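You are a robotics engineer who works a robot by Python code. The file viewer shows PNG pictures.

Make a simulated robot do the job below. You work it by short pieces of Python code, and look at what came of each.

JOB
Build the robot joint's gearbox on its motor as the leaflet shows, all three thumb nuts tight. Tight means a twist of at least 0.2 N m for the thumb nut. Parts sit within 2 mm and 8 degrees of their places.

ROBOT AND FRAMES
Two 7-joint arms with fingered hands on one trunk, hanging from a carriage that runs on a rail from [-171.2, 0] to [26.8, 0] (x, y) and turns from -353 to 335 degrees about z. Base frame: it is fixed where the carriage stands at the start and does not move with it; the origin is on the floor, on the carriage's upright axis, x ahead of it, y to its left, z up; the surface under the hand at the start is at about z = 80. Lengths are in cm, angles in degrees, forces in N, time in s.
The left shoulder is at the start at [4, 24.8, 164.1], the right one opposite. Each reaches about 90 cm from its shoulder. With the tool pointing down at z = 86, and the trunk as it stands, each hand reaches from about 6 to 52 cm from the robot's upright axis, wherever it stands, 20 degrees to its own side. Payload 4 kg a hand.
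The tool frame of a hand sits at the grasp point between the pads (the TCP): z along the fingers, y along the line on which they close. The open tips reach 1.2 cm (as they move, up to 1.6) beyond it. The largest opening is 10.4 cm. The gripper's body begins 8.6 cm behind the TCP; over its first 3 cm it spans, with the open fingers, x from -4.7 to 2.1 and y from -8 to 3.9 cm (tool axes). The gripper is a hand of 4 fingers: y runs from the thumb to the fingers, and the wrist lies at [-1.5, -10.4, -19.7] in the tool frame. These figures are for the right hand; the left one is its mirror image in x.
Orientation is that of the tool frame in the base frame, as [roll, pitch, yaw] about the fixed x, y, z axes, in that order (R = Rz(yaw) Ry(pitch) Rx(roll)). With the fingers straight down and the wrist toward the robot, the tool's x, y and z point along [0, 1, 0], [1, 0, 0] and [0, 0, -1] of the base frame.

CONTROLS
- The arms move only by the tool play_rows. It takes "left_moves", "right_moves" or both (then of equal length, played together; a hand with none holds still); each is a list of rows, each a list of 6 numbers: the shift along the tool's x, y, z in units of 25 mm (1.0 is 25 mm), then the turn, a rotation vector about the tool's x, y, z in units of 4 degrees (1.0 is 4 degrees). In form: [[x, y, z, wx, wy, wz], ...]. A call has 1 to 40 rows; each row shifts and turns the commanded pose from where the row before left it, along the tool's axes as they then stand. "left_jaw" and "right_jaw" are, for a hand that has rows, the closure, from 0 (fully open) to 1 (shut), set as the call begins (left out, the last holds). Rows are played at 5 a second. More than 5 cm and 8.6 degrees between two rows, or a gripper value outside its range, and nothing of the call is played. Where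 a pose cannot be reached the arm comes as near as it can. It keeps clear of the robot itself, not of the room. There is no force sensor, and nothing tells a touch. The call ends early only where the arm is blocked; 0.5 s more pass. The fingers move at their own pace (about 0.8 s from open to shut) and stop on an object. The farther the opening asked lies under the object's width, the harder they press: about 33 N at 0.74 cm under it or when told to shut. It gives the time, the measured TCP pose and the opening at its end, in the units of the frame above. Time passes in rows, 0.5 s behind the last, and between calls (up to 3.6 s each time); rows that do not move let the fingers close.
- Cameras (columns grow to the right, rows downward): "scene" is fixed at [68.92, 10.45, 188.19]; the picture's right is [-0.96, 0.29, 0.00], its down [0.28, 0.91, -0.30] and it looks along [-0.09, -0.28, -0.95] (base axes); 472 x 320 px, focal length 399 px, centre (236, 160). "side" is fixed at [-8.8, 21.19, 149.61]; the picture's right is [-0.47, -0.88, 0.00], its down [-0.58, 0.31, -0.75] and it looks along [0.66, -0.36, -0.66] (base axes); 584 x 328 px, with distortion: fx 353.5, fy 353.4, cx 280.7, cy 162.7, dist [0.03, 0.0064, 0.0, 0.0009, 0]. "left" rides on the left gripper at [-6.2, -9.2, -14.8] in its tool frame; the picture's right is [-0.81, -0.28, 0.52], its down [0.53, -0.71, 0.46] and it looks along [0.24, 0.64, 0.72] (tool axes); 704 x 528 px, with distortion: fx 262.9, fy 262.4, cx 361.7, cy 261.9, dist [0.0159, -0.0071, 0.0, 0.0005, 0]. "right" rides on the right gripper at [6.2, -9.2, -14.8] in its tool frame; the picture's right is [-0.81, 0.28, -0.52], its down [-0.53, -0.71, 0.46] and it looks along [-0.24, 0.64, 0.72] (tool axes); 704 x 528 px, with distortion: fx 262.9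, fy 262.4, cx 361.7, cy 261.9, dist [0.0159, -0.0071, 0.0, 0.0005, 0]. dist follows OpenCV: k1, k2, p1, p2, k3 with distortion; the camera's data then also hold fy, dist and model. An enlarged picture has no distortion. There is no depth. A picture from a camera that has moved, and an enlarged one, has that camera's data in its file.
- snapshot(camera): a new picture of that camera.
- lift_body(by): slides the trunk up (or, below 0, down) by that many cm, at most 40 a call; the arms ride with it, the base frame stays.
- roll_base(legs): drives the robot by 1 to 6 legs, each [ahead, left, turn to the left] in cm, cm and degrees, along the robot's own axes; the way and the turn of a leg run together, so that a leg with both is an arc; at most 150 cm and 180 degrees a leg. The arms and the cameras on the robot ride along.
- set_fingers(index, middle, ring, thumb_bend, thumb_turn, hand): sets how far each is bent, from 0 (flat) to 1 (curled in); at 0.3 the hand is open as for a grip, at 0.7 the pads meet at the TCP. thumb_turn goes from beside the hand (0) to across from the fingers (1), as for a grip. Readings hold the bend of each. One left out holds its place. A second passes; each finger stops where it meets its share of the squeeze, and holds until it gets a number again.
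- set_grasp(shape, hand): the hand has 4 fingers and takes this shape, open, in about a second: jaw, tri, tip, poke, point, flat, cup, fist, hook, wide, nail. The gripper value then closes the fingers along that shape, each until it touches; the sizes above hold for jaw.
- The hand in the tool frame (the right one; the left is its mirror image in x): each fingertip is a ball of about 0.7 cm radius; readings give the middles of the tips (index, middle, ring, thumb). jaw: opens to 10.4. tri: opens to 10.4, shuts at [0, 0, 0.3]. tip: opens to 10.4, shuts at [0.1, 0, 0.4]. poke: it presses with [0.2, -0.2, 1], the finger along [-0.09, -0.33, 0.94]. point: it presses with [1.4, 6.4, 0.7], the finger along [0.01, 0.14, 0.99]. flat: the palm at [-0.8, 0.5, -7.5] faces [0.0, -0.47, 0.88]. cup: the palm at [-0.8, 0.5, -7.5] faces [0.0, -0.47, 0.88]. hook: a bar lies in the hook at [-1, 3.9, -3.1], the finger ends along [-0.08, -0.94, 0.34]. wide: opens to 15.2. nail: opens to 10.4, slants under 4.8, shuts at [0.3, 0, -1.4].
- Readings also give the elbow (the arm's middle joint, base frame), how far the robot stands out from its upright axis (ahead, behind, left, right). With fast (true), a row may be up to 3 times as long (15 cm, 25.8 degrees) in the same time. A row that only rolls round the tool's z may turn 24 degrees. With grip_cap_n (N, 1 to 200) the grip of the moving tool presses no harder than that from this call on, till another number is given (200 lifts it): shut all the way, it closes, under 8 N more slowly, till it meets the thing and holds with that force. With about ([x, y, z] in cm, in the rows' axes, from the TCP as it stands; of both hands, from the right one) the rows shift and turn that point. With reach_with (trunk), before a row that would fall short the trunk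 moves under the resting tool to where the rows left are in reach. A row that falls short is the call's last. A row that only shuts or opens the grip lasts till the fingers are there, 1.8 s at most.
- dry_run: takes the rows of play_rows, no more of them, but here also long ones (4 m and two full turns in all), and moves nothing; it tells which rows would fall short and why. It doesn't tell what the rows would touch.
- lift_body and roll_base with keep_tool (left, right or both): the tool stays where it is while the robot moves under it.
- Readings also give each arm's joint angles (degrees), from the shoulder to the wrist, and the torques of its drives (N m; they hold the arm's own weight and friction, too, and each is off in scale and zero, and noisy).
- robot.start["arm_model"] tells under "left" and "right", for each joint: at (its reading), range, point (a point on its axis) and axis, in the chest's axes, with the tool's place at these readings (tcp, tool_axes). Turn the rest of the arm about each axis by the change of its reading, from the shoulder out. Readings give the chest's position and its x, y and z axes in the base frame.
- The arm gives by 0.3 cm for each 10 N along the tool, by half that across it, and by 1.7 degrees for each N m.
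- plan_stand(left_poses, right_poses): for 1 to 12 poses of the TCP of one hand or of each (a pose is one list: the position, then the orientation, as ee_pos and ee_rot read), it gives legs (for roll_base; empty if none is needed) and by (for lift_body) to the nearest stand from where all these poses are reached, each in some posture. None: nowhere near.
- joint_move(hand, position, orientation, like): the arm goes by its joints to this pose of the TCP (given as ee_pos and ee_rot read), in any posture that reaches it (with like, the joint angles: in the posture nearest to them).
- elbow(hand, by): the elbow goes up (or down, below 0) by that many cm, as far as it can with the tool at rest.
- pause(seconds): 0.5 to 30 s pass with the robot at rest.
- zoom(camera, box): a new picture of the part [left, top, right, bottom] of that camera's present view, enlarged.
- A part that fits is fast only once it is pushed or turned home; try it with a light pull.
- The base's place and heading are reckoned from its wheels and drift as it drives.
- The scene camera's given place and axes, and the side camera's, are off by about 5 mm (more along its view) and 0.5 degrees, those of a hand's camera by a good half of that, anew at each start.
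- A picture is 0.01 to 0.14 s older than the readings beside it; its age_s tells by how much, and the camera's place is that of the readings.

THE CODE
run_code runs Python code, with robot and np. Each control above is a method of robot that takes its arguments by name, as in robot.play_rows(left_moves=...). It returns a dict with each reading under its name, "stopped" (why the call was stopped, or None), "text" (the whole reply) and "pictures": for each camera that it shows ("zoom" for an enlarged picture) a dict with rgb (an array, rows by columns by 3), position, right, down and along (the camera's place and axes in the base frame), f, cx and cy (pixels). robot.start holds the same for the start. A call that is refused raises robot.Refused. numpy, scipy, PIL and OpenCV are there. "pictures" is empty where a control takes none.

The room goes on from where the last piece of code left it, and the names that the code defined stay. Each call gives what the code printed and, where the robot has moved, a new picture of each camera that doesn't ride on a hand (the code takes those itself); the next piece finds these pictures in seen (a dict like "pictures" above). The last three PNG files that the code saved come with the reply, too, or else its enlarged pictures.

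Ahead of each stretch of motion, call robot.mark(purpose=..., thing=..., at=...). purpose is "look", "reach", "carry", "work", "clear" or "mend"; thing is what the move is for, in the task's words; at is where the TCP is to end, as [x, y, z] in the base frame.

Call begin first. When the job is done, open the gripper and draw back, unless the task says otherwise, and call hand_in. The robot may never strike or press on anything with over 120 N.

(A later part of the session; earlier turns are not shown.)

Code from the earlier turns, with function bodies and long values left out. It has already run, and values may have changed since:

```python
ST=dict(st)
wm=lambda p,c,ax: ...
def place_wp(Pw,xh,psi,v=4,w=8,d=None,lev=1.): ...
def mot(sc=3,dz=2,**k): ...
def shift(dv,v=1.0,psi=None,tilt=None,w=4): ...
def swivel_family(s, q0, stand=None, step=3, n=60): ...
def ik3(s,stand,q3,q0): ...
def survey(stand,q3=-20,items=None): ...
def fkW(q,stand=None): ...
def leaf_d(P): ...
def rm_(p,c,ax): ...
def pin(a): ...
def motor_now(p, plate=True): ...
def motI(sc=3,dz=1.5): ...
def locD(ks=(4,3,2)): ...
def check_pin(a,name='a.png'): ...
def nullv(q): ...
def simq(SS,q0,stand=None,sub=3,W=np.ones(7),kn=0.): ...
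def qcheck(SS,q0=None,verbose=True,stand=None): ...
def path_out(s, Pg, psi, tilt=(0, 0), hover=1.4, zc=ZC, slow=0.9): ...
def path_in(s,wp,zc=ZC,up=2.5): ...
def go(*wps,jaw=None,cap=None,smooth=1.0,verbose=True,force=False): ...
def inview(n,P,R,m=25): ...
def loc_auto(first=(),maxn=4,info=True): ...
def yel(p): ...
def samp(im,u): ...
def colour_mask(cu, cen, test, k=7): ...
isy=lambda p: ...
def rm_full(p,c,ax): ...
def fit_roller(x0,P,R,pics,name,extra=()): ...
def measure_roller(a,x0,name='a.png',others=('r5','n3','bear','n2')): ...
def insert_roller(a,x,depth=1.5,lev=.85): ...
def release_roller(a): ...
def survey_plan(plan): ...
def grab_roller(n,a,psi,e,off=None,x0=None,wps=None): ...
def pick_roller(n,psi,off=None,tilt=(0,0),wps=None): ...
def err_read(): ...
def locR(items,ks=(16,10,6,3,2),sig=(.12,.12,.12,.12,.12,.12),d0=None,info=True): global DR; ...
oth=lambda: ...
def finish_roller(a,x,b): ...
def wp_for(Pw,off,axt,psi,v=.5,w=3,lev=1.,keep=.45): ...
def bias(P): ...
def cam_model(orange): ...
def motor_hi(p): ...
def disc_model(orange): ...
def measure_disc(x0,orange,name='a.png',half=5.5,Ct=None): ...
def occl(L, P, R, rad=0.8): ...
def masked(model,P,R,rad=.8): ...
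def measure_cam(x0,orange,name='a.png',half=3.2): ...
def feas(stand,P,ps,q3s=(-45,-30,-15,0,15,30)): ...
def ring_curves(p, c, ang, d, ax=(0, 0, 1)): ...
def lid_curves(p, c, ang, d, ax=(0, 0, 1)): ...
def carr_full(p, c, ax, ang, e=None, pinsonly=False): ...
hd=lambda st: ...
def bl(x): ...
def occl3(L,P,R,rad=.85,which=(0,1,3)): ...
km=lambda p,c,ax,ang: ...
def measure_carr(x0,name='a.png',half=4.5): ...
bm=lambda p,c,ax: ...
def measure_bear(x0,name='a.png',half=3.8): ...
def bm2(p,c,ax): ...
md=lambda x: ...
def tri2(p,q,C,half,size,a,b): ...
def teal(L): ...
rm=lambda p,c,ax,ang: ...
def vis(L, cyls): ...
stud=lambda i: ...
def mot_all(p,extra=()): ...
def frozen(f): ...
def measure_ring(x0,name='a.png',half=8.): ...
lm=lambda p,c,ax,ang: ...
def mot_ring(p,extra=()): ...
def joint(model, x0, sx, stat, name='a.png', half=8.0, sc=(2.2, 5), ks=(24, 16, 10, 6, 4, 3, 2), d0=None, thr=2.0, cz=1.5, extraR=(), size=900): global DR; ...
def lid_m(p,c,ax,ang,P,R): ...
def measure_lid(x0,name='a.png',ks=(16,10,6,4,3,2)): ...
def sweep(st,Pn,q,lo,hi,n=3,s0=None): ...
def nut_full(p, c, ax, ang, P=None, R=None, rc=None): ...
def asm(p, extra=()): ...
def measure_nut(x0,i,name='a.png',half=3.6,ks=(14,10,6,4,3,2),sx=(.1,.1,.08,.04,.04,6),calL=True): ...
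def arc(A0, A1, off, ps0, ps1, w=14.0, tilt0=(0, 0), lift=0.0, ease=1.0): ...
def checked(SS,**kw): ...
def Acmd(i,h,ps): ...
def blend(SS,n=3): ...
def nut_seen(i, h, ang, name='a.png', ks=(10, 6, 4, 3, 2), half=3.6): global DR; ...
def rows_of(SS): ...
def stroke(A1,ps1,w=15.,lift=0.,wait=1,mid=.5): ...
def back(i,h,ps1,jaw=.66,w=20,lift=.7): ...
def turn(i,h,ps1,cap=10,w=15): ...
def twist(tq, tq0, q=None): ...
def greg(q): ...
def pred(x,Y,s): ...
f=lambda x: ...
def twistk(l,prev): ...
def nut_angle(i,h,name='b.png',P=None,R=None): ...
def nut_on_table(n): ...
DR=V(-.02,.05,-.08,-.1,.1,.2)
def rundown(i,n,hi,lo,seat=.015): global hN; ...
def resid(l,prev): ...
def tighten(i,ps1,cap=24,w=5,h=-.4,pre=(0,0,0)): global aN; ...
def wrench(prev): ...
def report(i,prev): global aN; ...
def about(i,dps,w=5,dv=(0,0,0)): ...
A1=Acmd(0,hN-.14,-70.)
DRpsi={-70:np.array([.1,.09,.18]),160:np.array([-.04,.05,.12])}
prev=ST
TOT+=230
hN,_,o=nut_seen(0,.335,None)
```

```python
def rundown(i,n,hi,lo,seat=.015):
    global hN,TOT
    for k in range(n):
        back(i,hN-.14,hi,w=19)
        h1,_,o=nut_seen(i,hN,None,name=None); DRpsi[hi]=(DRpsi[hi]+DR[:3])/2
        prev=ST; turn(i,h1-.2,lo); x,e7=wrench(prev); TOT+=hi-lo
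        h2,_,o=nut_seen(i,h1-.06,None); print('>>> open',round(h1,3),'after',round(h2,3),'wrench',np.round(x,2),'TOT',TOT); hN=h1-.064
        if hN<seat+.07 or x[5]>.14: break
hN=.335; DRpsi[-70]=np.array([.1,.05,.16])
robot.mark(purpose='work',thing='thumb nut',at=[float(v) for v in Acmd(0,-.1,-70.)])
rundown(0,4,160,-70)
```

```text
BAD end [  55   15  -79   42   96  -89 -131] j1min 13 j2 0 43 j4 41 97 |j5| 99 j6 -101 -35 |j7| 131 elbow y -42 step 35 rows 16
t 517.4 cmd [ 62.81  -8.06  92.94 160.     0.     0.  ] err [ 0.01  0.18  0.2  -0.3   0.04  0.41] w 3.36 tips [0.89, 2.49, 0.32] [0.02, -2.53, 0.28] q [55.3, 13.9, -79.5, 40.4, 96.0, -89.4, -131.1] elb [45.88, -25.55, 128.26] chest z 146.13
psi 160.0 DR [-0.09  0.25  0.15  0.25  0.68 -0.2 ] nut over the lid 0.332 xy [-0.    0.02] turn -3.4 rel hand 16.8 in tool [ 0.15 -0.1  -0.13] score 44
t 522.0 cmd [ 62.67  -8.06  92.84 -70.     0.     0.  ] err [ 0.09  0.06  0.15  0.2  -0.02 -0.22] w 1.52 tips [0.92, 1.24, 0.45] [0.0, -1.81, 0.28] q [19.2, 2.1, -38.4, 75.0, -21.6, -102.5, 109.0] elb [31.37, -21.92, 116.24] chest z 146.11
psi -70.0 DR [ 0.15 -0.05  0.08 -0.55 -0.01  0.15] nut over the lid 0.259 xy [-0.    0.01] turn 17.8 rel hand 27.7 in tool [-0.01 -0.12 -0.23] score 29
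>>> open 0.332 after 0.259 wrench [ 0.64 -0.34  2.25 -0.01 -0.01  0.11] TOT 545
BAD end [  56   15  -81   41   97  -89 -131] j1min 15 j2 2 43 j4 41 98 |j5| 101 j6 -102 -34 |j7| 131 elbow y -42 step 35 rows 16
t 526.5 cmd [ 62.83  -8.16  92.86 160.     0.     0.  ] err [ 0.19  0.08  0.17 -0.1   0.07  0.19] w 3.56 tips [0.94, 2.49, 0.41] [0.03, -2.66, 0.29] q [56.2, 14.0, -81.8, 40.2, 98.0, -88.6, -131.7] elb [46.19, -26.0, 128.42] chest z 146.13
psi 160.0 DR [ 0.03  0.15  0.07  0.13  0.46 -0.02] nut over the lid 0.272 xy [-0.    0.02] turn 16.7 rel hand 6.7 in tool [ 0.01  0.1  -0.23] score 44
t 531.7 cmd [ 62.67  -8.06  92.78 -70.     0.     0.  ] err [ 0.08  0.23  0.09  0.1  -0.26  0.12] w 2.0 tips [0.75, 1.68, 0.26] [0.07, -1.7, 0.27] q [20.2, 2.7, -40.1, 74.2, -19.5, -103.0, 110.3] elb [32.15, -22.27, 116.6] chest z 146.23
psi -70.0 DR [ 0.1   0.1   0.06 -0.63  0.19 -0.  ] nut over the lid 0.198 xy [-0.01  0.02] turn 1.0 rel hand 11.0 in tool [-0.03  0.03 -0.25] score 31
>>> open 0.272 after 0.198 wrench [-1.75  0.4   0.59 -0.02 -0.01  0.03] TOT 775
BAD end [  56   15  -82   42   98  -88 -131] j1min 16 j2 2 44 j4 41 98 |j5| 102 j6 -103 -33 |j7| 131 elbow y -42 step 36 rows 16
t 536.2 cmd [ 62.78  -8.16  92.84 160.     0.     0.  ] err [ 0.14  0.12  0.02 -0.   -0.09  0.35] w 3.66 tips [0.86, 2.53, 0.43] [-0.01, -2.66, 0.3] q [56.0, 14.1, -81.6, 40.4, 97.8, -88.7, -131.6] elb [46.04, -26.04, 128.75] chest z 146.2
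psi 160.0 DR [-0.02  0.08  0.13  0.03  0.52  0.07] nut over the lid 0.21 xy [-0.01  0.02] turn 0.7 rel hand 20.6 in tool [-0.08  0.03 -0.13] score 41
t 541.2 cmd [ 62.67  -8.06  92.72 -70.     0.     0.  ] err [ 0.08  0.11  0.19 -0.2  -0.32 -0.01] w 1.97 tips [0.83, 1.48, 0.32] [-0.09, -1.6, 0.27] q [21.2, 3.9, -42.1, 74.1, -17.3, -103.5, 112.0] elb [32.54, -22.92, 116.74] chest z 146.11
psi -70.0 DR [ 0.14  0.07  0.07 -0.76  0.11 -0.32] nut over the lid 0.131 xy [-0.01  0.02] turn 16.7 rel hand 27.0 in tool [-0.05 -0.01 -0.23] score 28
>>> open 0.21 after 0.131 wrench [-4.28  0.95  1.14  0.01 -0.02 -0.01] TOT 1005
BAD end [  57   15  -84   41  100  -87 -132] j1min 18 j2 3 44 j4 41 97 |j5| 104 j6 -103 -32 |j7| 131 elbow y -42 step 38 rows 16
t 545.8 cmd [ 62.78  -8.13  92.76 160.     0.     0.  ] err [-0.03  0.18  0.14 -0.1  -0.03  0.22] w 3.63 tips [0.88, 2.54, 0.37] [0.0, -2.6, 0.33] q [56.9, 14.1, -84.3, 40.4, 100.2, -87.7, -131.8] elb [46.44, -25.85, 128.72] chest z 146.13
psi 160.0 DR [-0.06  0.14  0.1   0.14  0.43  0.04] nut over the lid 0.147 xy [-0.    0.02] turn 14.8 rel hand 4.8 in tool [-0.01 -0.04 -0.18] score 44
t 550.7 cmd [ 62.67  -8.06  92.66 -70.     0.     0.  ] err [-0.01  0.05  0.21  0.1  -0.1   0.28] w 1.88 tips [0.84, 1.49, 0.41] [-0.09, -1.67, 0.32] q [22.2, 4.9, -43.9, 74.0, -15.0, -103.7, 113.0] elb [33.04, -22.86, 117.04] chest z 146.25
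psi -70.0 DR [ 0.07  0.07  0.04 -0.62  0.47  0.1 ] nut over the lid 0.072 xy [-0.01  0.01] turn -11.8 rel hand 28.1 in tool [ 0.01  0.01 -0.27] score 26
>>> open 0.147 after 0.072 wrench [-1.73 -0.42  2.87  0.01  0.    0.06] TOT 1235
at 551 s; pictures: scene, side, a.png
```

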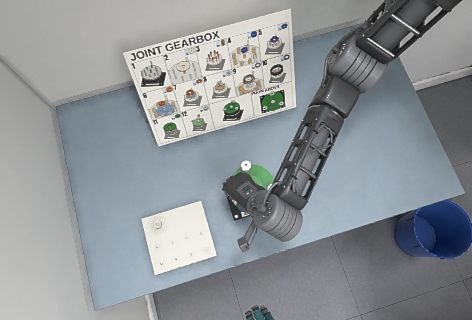

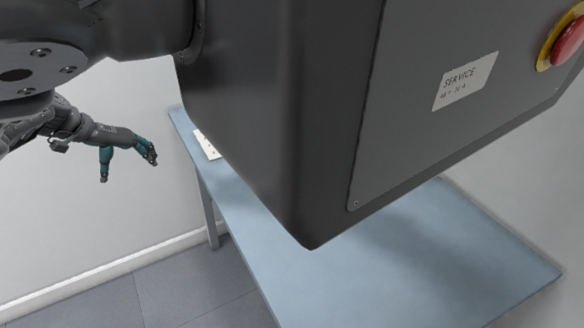

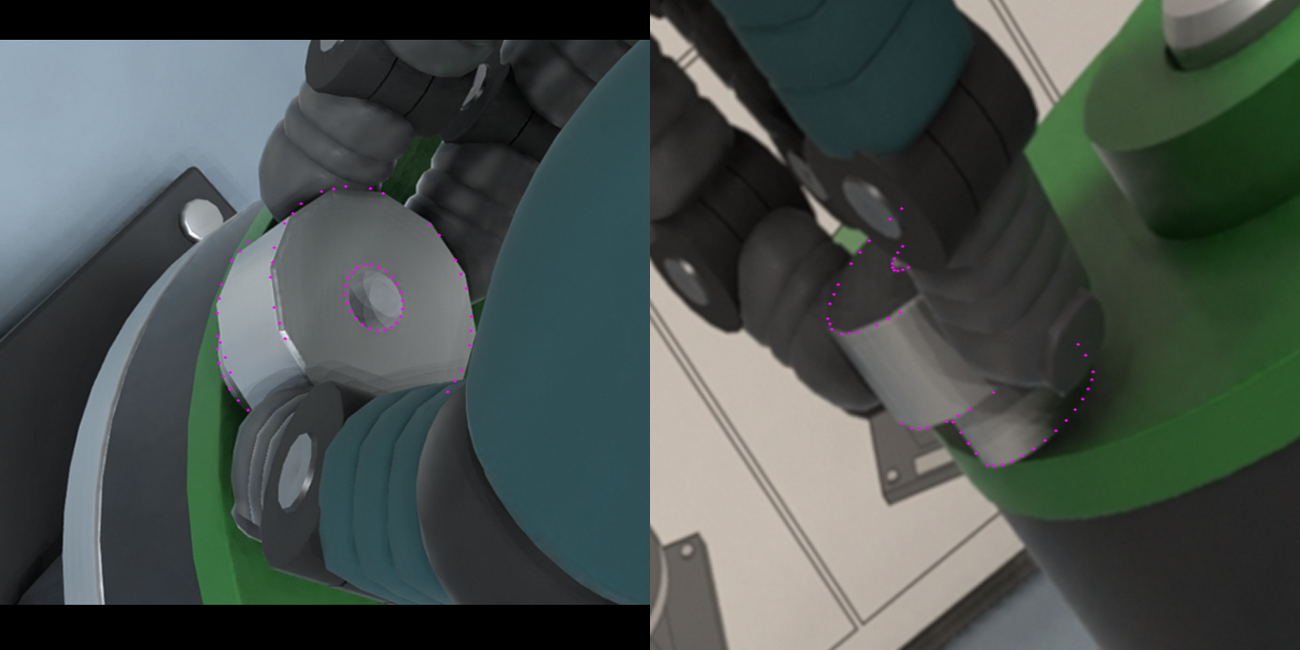

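```python
robot.mark(purpose='work',thing='thumb nut',at=[float(v) for v in Acmd(0,-.12,-70.)])
rundown(0,1,160,-70); print(ST['right_fingertips']); aN=nut_angle(0,0.01)
```

```text
BAD end [  57   15  -86   41  101  -87 -132] j1min 19 j2 4 44 j4 40 97 |j5| 105 j6 -103 -31 |j7| 131 elbow y -42 step 39 rows 16
t 555.2 cmd [ 62.8   -8.14  92.7  160.     0.     0.  ] err [ 0.09  0.17  0.1   0.3  -0.06  0.13] w 3.61 tips [1.03, 2.53, 0.44] [0.03, -2.6, 0.29] q [57.2, 13.7, -85.4, 39.4, 101.0, -87.3, -132.5] elb [46.29, -26.05, 129.21] chest z 146.3
psi 160.0 DR [-0.02  0.09  0.03  0.22  0.32  0.29] nut over the lid 0.084 xy [-0.01  0.03] turn 5.2 rel hand 24.9 in tool [-0.05  0.05 -0.24] score 41
t 560.1 cmd [ 62.67  -8.06  92.59 -70.     0.     0.  ] err [ 0.12  0.23  0.21  0.1   0.03 -0.09] w 1.75 tips [0.9, 1.48, 0.44] [-0.06, -1.72, 0.3] q [23.0, 5.9, -45.4, 74.2, -13.2, -103.7, 114.2] elb [33.6, -23.69, 116.93] chest z 146.2
psi -70.0 DR [ 0.17  0.07  0.08 -0.48  0.13  0.21] nut over the lid -0.02 xy [-0. -0.] turn 19.3 rel hand 29.1 in tool [-0.08 -0.   -0.2 ] score 29
>>> open 0.084 after -0.02 wrench [-1.39 -0.4   2.51 -0.02  0.    0.07] TOT 1465
[[0.9, 1.48, 0.44], [-0.75, 1.61, 0.35], [-2.52, -0.51, -6.54], [-0.06, -1.72, 0.3]]
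corner at 18.8 coherence 0.25
at 565 s; pictures: scene, side, a.png, b.png
```

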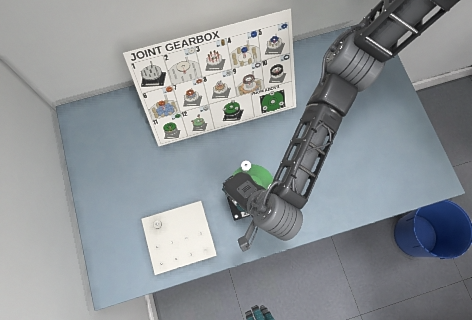

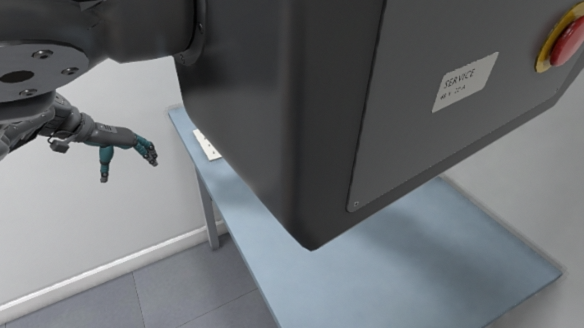

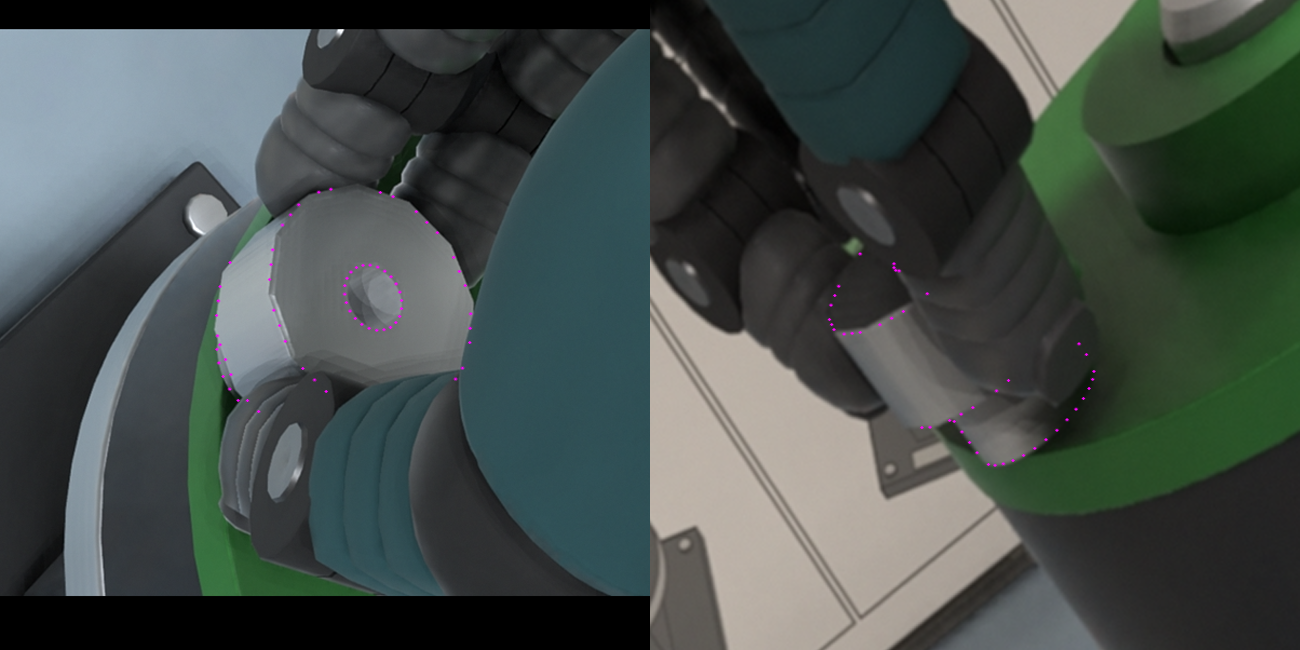

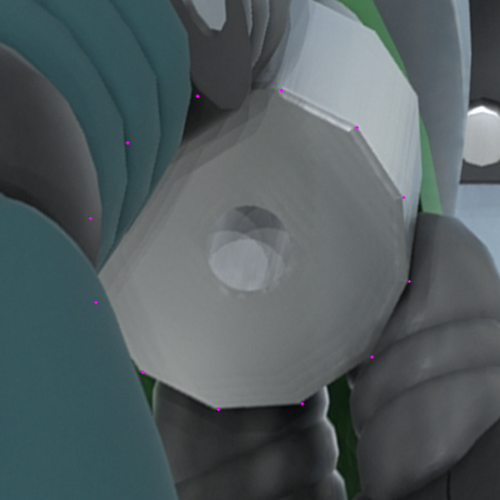

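```python
r=robot.snapshot(camera='right'); print({k:v for k,v in r.items() if k not in('pictures',)})
nut_seen(0,0.01,None); print(ST['clock'])
```

```text
{'stopped': None, 'text': 'taken', 'taken': ''}
psi -70.0 DR [ 0.14  0.04  0.03 -0.59  0.15  0.05] nut over the lid 0.008 xy [-0.02  0.01] turn 20.2 rel hand 0.2 in tool [-0.05 -0.03 -0.28] score 29
560.1
at 569 s; pictures: a.png
```

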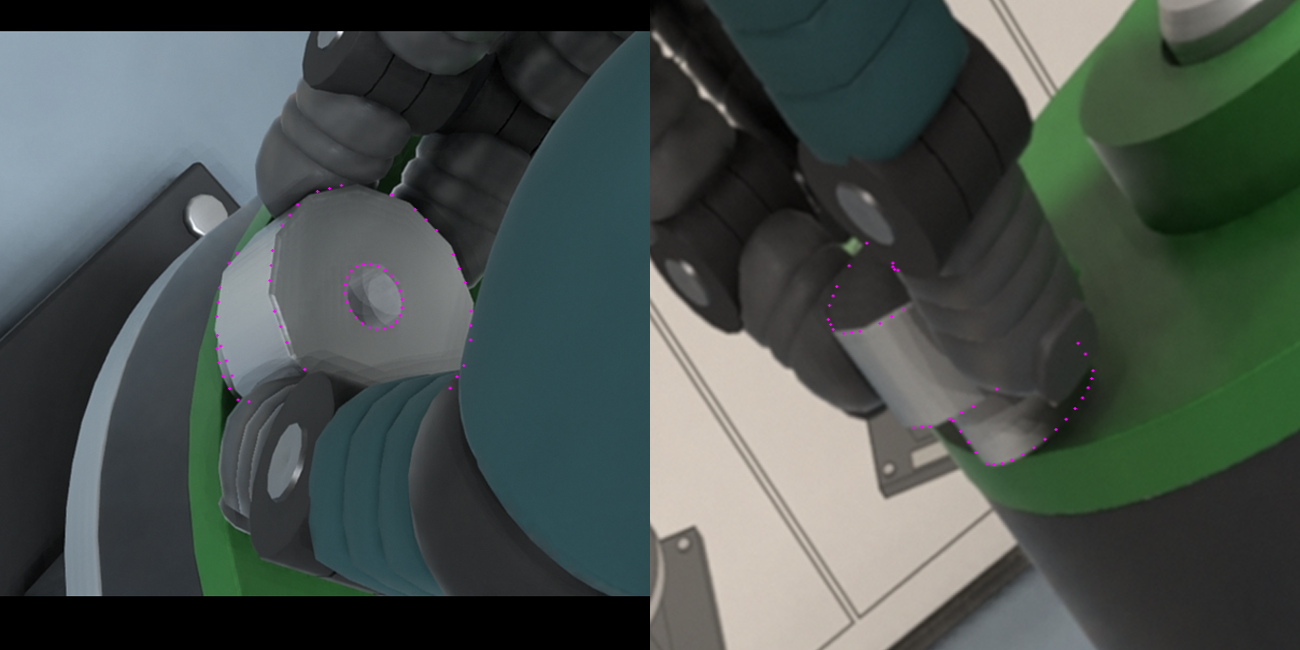

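```python
robot.mark(purpose='work',thing='thumb nut',at=[float(v) for v in Acmd(0,-.3,160.)])
DRpsi[160]=np.array([-.03,.13,.08]); DRpsi[90]=np.array([.03,.15,.1])
back(0,-.26,160.,w=19)
nut_seen(0,.02,None,name=None); aN=nut_angle(0,0.01,name=None)
robot.mark(purpose='work',thing='thumb nut',at=[float(v) for v in Acmd(0,-.28,90.)])
prev=ST; turn(0,-.28,90.,cap=14,w=12); report(0,prev)
```

```text
BAD end [  58   14  -87   40  103  -86 -132] j1min 20 j2 5 44 j4 40 97 |j5| 106 j6 -103 -30 |j7| 132 elbow y -42 step 40 rows 16
t 573.3 cmd [ 62.8   -8.14  92.53 160.     0.     0.  ] err [ 0.03  0.22 -0.05  0.5   0.01  0.63] w 3.66 tips [0.9, 2.48, 0.39] [-0.03, -2.67, 0.3] q [57.8, 13.3, -86.9, 38.6, 102.5, -87.5, -133.2] elb [46.1, -25.57, 128.84] chest z 146.05
psi 160.0 DR [-0.06  0.12 -0.01  0.01  0.73  0.62] nut over the lid 0.014 xy [-0.02  0.03] turn 18.5 rel hand 7.9 in tool [-0.04  0.01 -0.39] score 45
corner at 19.3 coherence 0.46
t 576.5 cmd [62.74 -8.16 92.49 90.    0.    0.  ] err [-0.06  0.13 -0.02  0.4  -0.1   0.5 ] w 1.85 tips [0.82, 1.41, 0.34] [0.02, -1.64, 0.36] q [48.2, 38.6, -81.4, 75.6, 99.2, -43.1, -65.6] elb [41.52, -39.5, 128.22] chest z 146.23
psi 90.0 DR [-0.13  0.21  0.08  0.15  0.41  0.17] nut over the lid 0.047 xy [0.02 0.05] turn 10.5 rel hand 10.4 in tool [-0.18 -0.01 -0.37] score 28
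corner at 13.2 coherence 0.4
nut turned (mod 30) 6.2 tool wrench [-1.18  0.21 -0.91 -0.01 -0.01 -0.01] about the nut -0.01 e7 -0.06 [[0.82, 1.41, 0.34], [-0.86, 1.68, 0.43], [-2.56, -0.41, -6.48], [0.02, -1.64, 0.36]] [0.65, 0.63, 1.0, 0.63, 1.0]
at 576 s; pictures: scene, side, a.png, b.png
```

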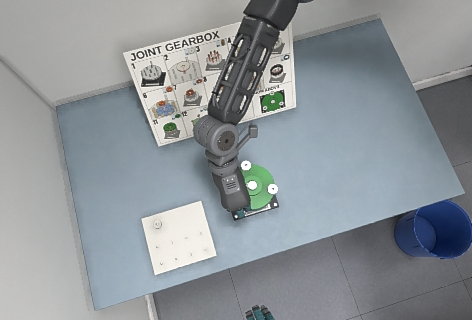

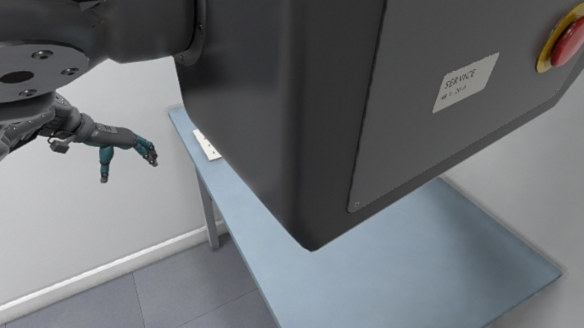

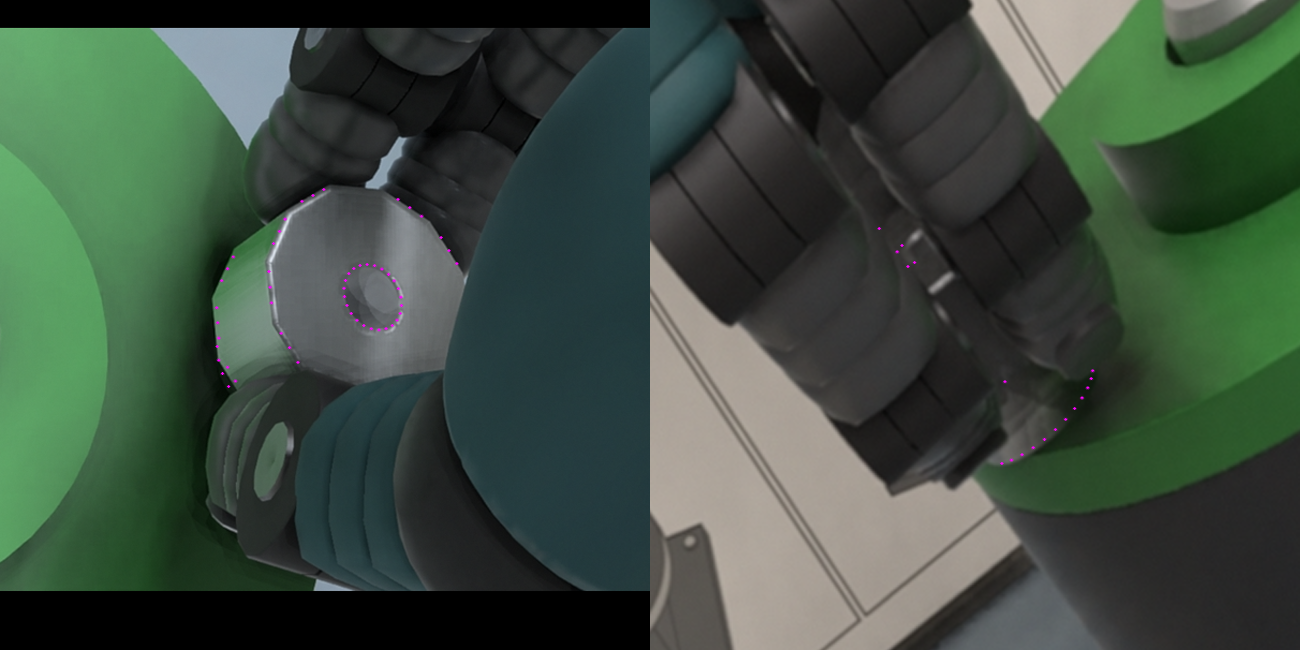

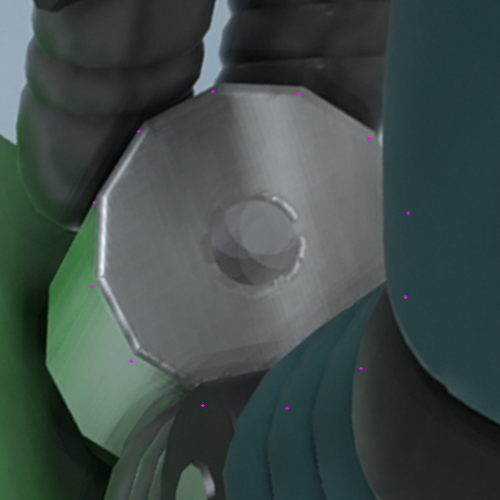

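```python
TOT+=70
DRpsi[55]=np.array([-.03,.17,.1])
robot.mark(purpose='work',thing='thumb nut',at=[float(v) for v in Acmd(0,-.28,55.)])
prev=ST; checked(stroke(Acmd(0,-.28,55.),55.,11,0,wait=0)); report(0,prev); TOT+=35
```

```text
t 578.0 cmd [62.8  -8.18 92.49 55.    0.    0.  ] err [-0.12  0.26 -0.04  0.6   0.23  0.33] w 1.75 tips [0.96, 1.46, 0.33] [-0.08, -1.65, 0.3] q [45.9, 44.3, -84.7, 89.2, 55.4, -27.9, 3.3] elb [39.25, -42.43, 128.76] chest z 146.24
psi 55.0 DR [-0.16  0.29  0.11  0.19  0.58  0.49] nut over the lid 0.022 xy [0.03 0.05] turn 13.1 rel hand 17.6 in tool [-0.17  0.03 -0.32] score 33
corner at 12.8 coherence 0.52
nut turned (mod 30) 0.4 tool wrench [-4.02  0.72  0.83 -0.   -0.02  0.06] about the nut 0.06 e7 -0.07 [[0.96, 1.46, 0.33], [-0.86, 1.68, 0.43], [-2.56, -0.41, -6.48], [-0.08, -1.65, 0.3]] [0.65, 0.63, 1.0, 0.63, 1.0]
at 578 s; pictures: scene, side, a.png, b.png
```

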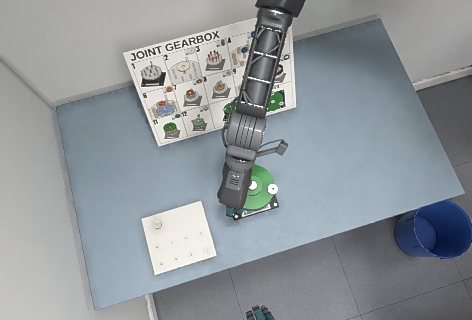

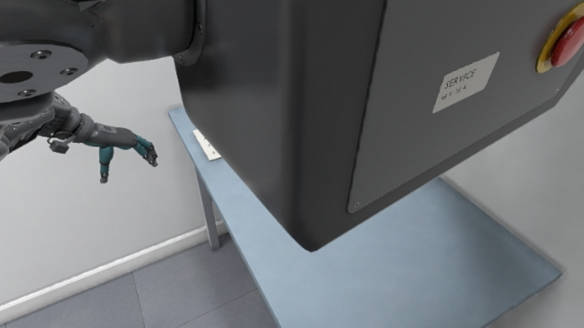

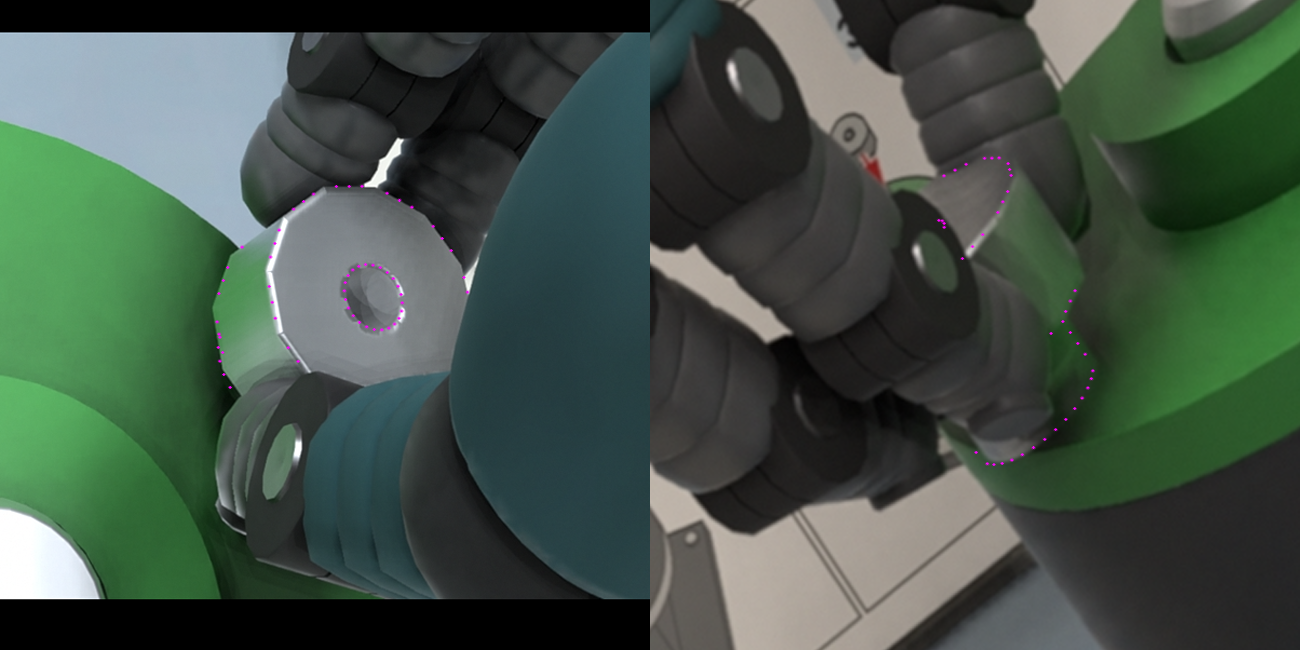

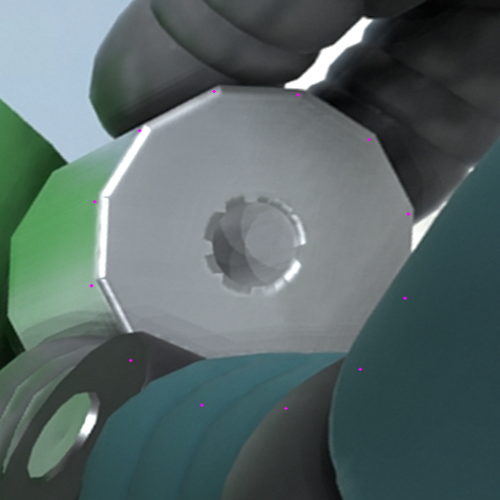

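```python
SS=about(0,-20.,w=7,dv=(0,0,0)); robot.mark(purpose='work',thing='thumb nut',at=[float(v) for v in SS[-1][:3]])
prev=ST; checked(SS); report(0,prev); TOT+=20
```

```text
t 578.9 cmd [62.8  -8.18 92.49 35.    0.    0.  ] err [-0.09  0.26 -0.06  0.4   0.15  0.48] w 1.74 tips [0.87, 1.37, 0.46] [-0.16, -1.59, 0.11] q [34.5, 42.5, -72.3, 94.0, 26.8, -39.2, 36.1] elb [36.3, -42.04, 125.52] chest z 146.24
psi 35.0 DR [-0.1   0.29  0.06  0.05  0.15  0.45] nut over the lid 0.042 xy [0.02 0.04] turn 30.3 rel hand 24.8 in tool [-0.11  0.02 -0.39] score 31
corner at 0.2 coherence 0.51
nut turned (mod 30) 12.5 tool wrench [-4.6   2.68  0.82  0.01 -0.02  0.2 ] about the nut 0.2 e7 0.01 [[0.87, 1.37, 0.46], [-0.96, 1.51, 0.39], [-2.56, -0.41, -6.48], [-0.16, -1.59, 0.11]] [0.65, 0.64, 1.0, 0.63, 1.0]
at 579 s; pictures: scene, side, a.png, b.png
```

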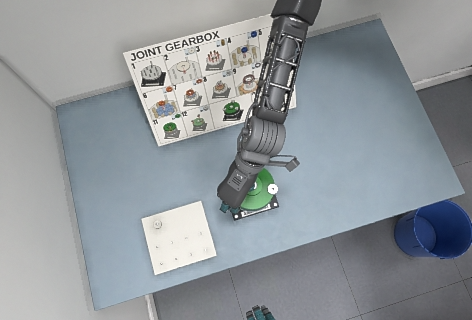

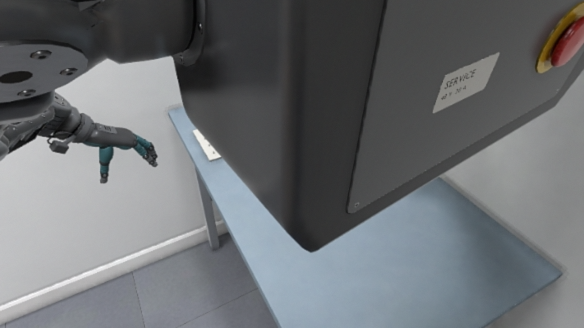

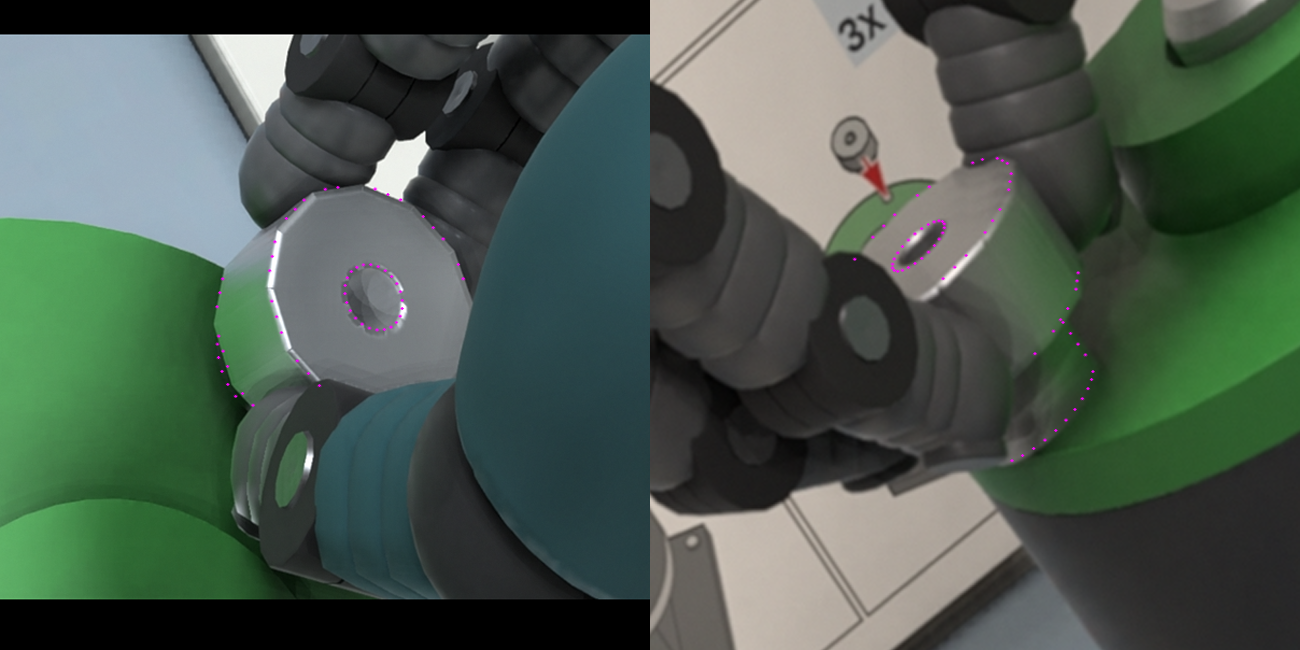

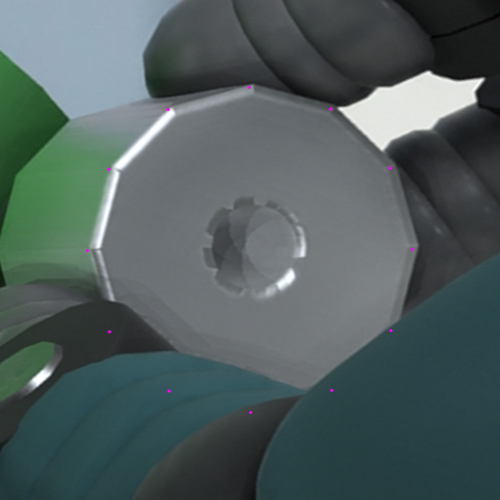

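```python
SS=about(0,-15.,w=7.5,dv=(0,0,0)); robot.mark(purpose='work',thing='thumb nut',at=[float(v) for v in SS[-1][:3]])
prev=ST; checked(SS); report(0,prev); TOT+=15
```

```text
t 579.7 cmd [62.79 -8.19 92.49 20.    0.    0.  ] err [-0.14  0.32 -0.08  0.5   0.4   0.36] w 1.8 tips [0.87, 1.37, 0.46] [-0.17, -1.73, 0.26] q [29.2, 39.6, -67.2, 95.8, 13.8, -48.9, 53.8] elb [35.0, -40.89, 123.04] chest z 146.23
psi 20.0 DR [-0.02  0.27  0.01  0.05  0.15  0.59] nut over the lid 0.019 xy [-0.01  0.03] turn 18.2 rel hand 27.6 in tool [-0.06 -0.04 -0.41] score 27
corner at 18.0 coherence 0.47
nut turned (mod 30) 12.2 tool wrench [-4.85  3.3   0.75 -0.02 -0.03  0.21] about the nut 0.22 e7 0.03 [[0.87, 1.37, 0.46], [-0.87, 1.42, 0.31], [-2.56, -0.41, -6.48], [-0.17, -1.73, 0.26]] [0.65, 0.64, 1.0, 0.63, 1.0]
at 580 s; pictures: scene, side, a.png, b.png
```

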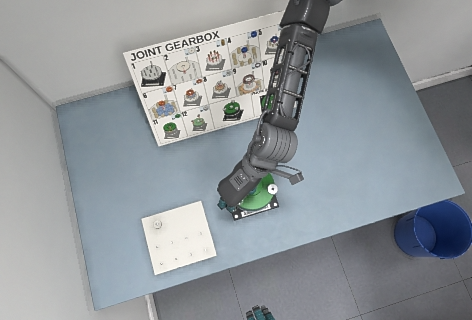

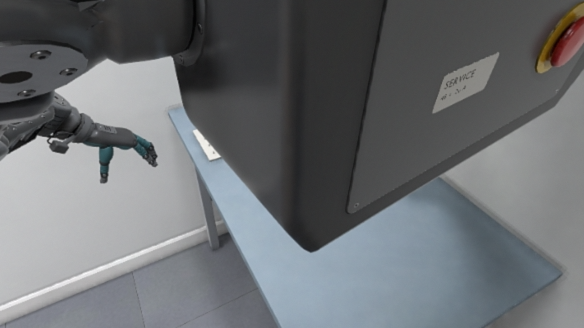

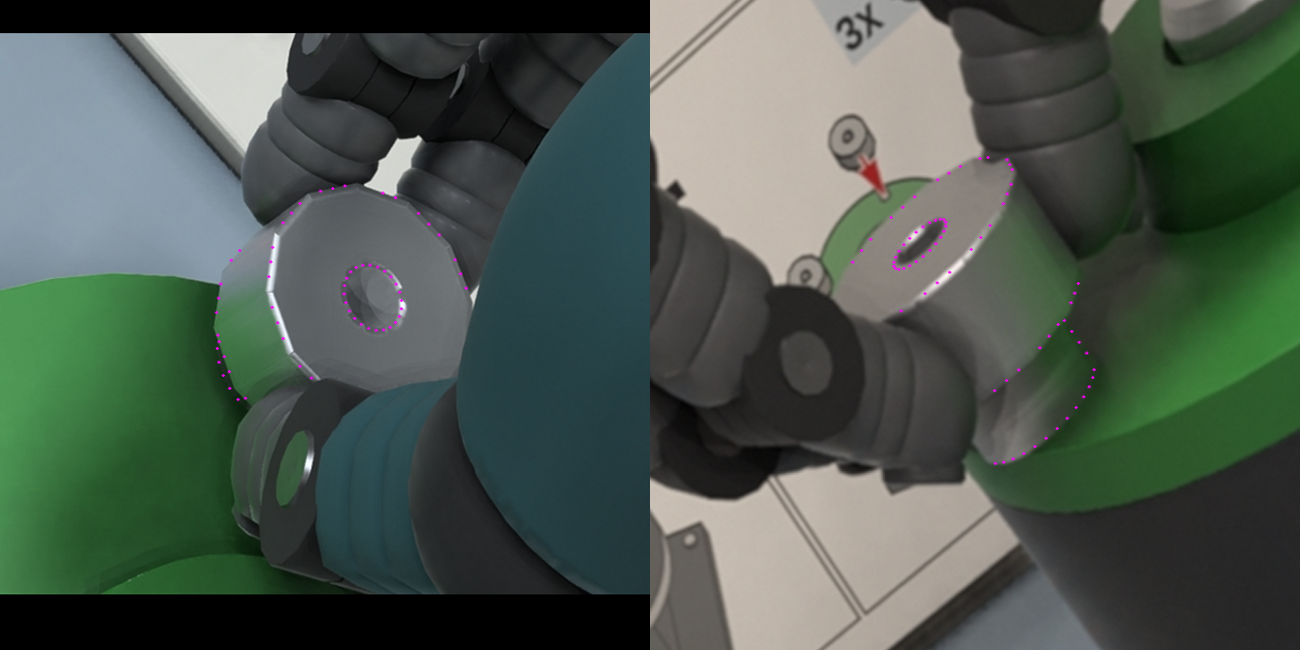

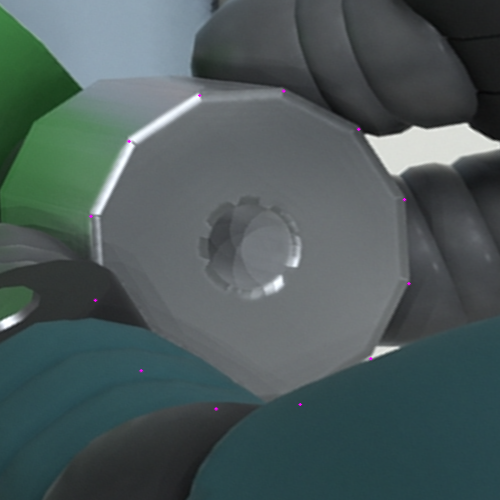

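```python
SS=about(0,-15.,w=7.5,dv=(-.03,0.03,0)); robot.mark(purpose='work',thing='thumb nut',at=[float(v) for v in SS[-1][:3]])
prev=ST; checked(SS); report(0,prev); TOT+=15
```

```text
t 580.6 cmd [62.75 -8.16 92.49  5.    0.    0.  ] err [-0.1   0.31 -0.06  0.4   0.39  0.14] w 1.72 tips [1.03, 1.32, 0.32] [-0.22, -1.72, 0.28] q [25.3, 35.1, -63.0, 96.0, 4.8, -60.0, 66.9] elb [33.82, -39.18, 121.26] chest z 146.23
psi 5.0 DR [ 0.03  0.25  0.02 -0.32  0.02  0.33] nut over the lid 0.012 xy [-0.01  0.02] turn 5.6 rel hand 0.3 in tool [-0.08 -0.03 -0.4 ] score 27
corner at 4.8 coherence 0.4
nut turned (mod 30) 13.2 tool wrench [-3.42  2.28 -0.6  -0.01  0.    0.21] about the nut 0.22 e7 0.09 [[1.03, 1.32, 0.32], [-0.87, 1.42, 0.31], [-2.56, -0.41, -6.48], [-0.22, -1.72, 0.28]] [0.65, 0.64, 1.0, 0.63, 1.0]
at 581 s; pictures: scene, side, a.png, b.png
```

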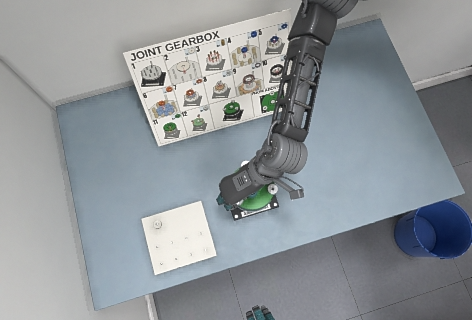

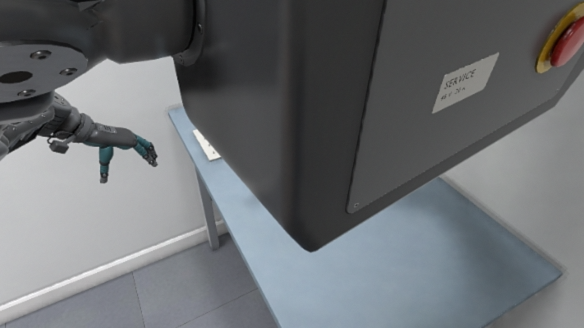

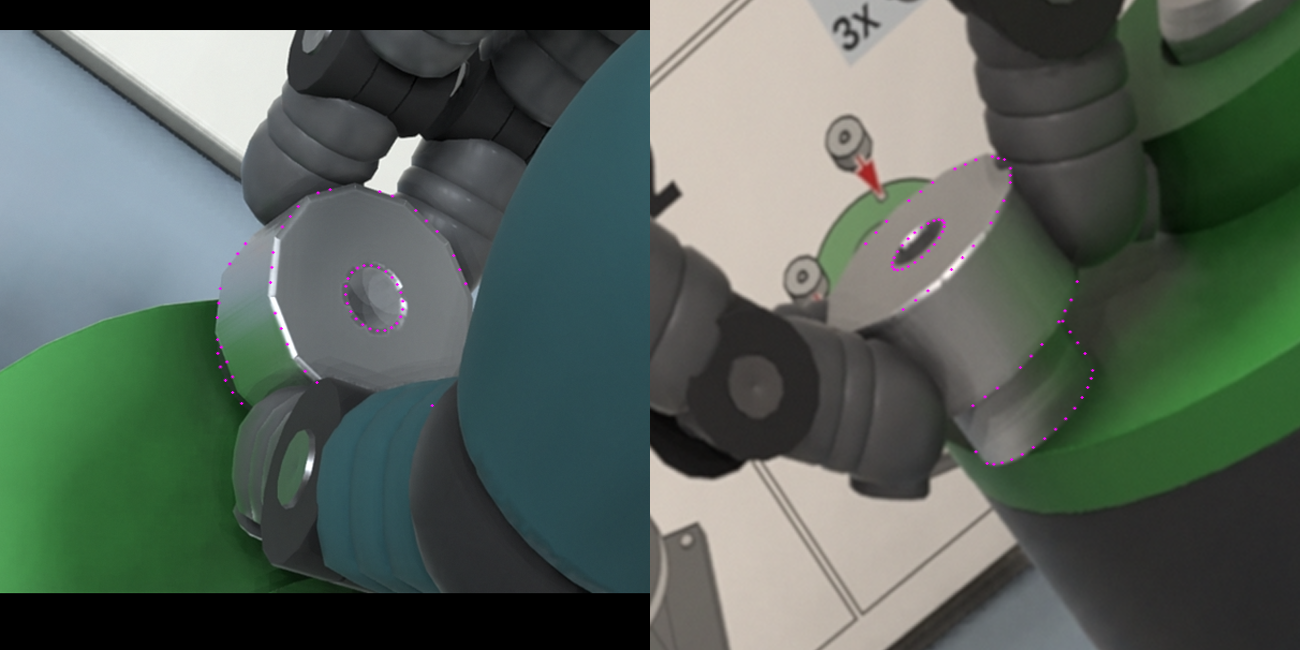

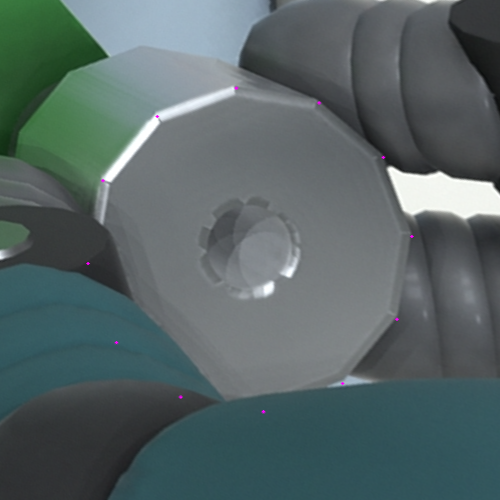

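```python
SS=about(0,-15.,w=7.5,dv=(0,0,0)); robot.mark(purpose='work',thing='thumb nut',at=[float(v) for v in SS[-1][:3]])
prev=ST; checked(SS); report(0,prev); TOT+=15
```

```text
t 581.4 cmd [ 62.74  -8.17  92.49 -10.     0.     0.  ] err [-0.08  0.33 -0.06  0.7   0.11  0.08] w 1.72 tips [1.03, 1.32, 0.32] [0.0, -1.68, 0.31] q [23.7, 30.2, -61.0, 94.3, -0.8, -70.8, 78.2] elb [33.42, -36.87, 120.42] chest z 146.32
psi -10.0 DR [ 0.08  0.2  -0.02 -0.34  0.18  0.95] nut over the lid 0.016 xy [-0.01 -0.01] turn 4.7 rel hand 13.8 in tool [-0.07 -0.05 -0.43] score 24
corner at 21.1 coherence 0.36
nut turned (mod 30) 13.6 tool wrench [-2.58  3.29  0.63 -0.01  0.    0.25] about the nut 0.25 e7 0.15 [[1.03, 1.32, 0.32], [-0.87, 1.42, 0.31], [-2.56, -0.41, -6.48], [0.0, -1.68, 0.31]] [0.65, 0.64, 1.0, 0.63, 1.0]
at 581 s; pictures: scene, side, a.png, b.png
```

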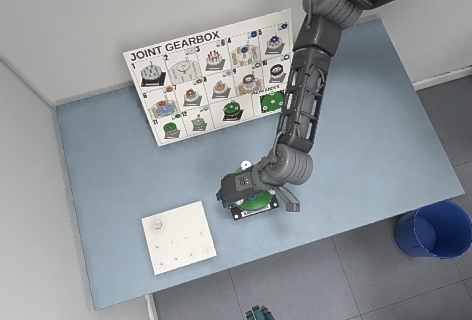

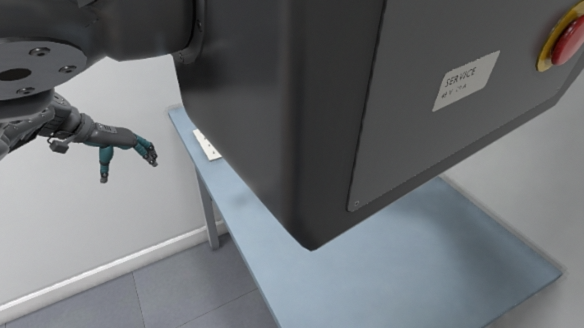

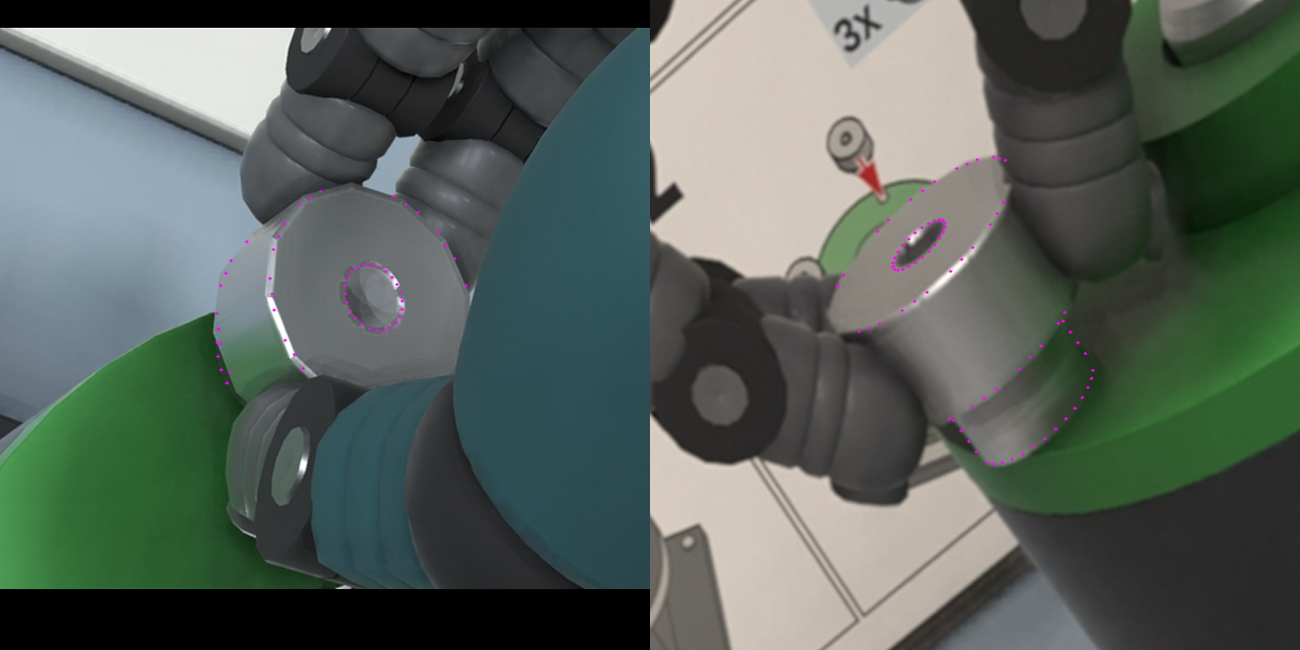

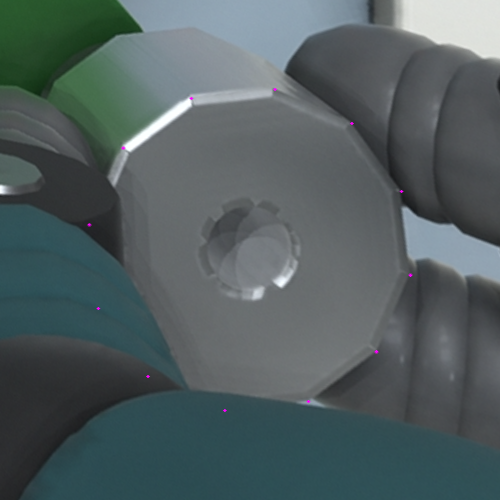

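```python
SS=about(0,-15.,w=7.5,dv=(0,0,0)); robot.mark(purpose='work',thing='thumb nut',at=[float(v) for v in SS[-1][:3]])
prev=ST; checked(SS); report(0,prev); TOT+=15
```

```text
t 582.1 cmd [ 62.73  -8.17  92.49 -25.     0.     0.  ] err [ 0.    0.05  0.02  0.3  -0.59  0.16] w 1.82 tips [0.72, 1.59, 0.42] [0.03, -1.73, 0.34] q [22.3, 24.4, -57.9, 91.1, -5.3, -81.3, 87.7] elb [33.07, -33.58, 118.59] chest z 146.24
psi -25.0 DR [-0.04 -0.14 -0.03 -1.03  0.22  0.32] nut over the lid 0.006 xy [-0.01  0.01] turn 12.2 rel hand 6.9 in tool [ 0.29 -0.07 -0.44] score 33
corner at 13.5 coherence 0.49
nut turned (mod 30) 7.6 tool wrench [ 2.8   2.4   0.71 -0.04 -0.02  0.25] about the nut 0.25 e7 0.33 [[0.72, 1.59, 0.42], [-0.86, 1.3, 0.22], [-2.56, -0.41, -6.48], [0.03, -1.73, 0.34]] [0.64, 0.67, 1.0, 0.63, 1.0]
at 582 s; pictures: scene, side, a.png, b.png
```

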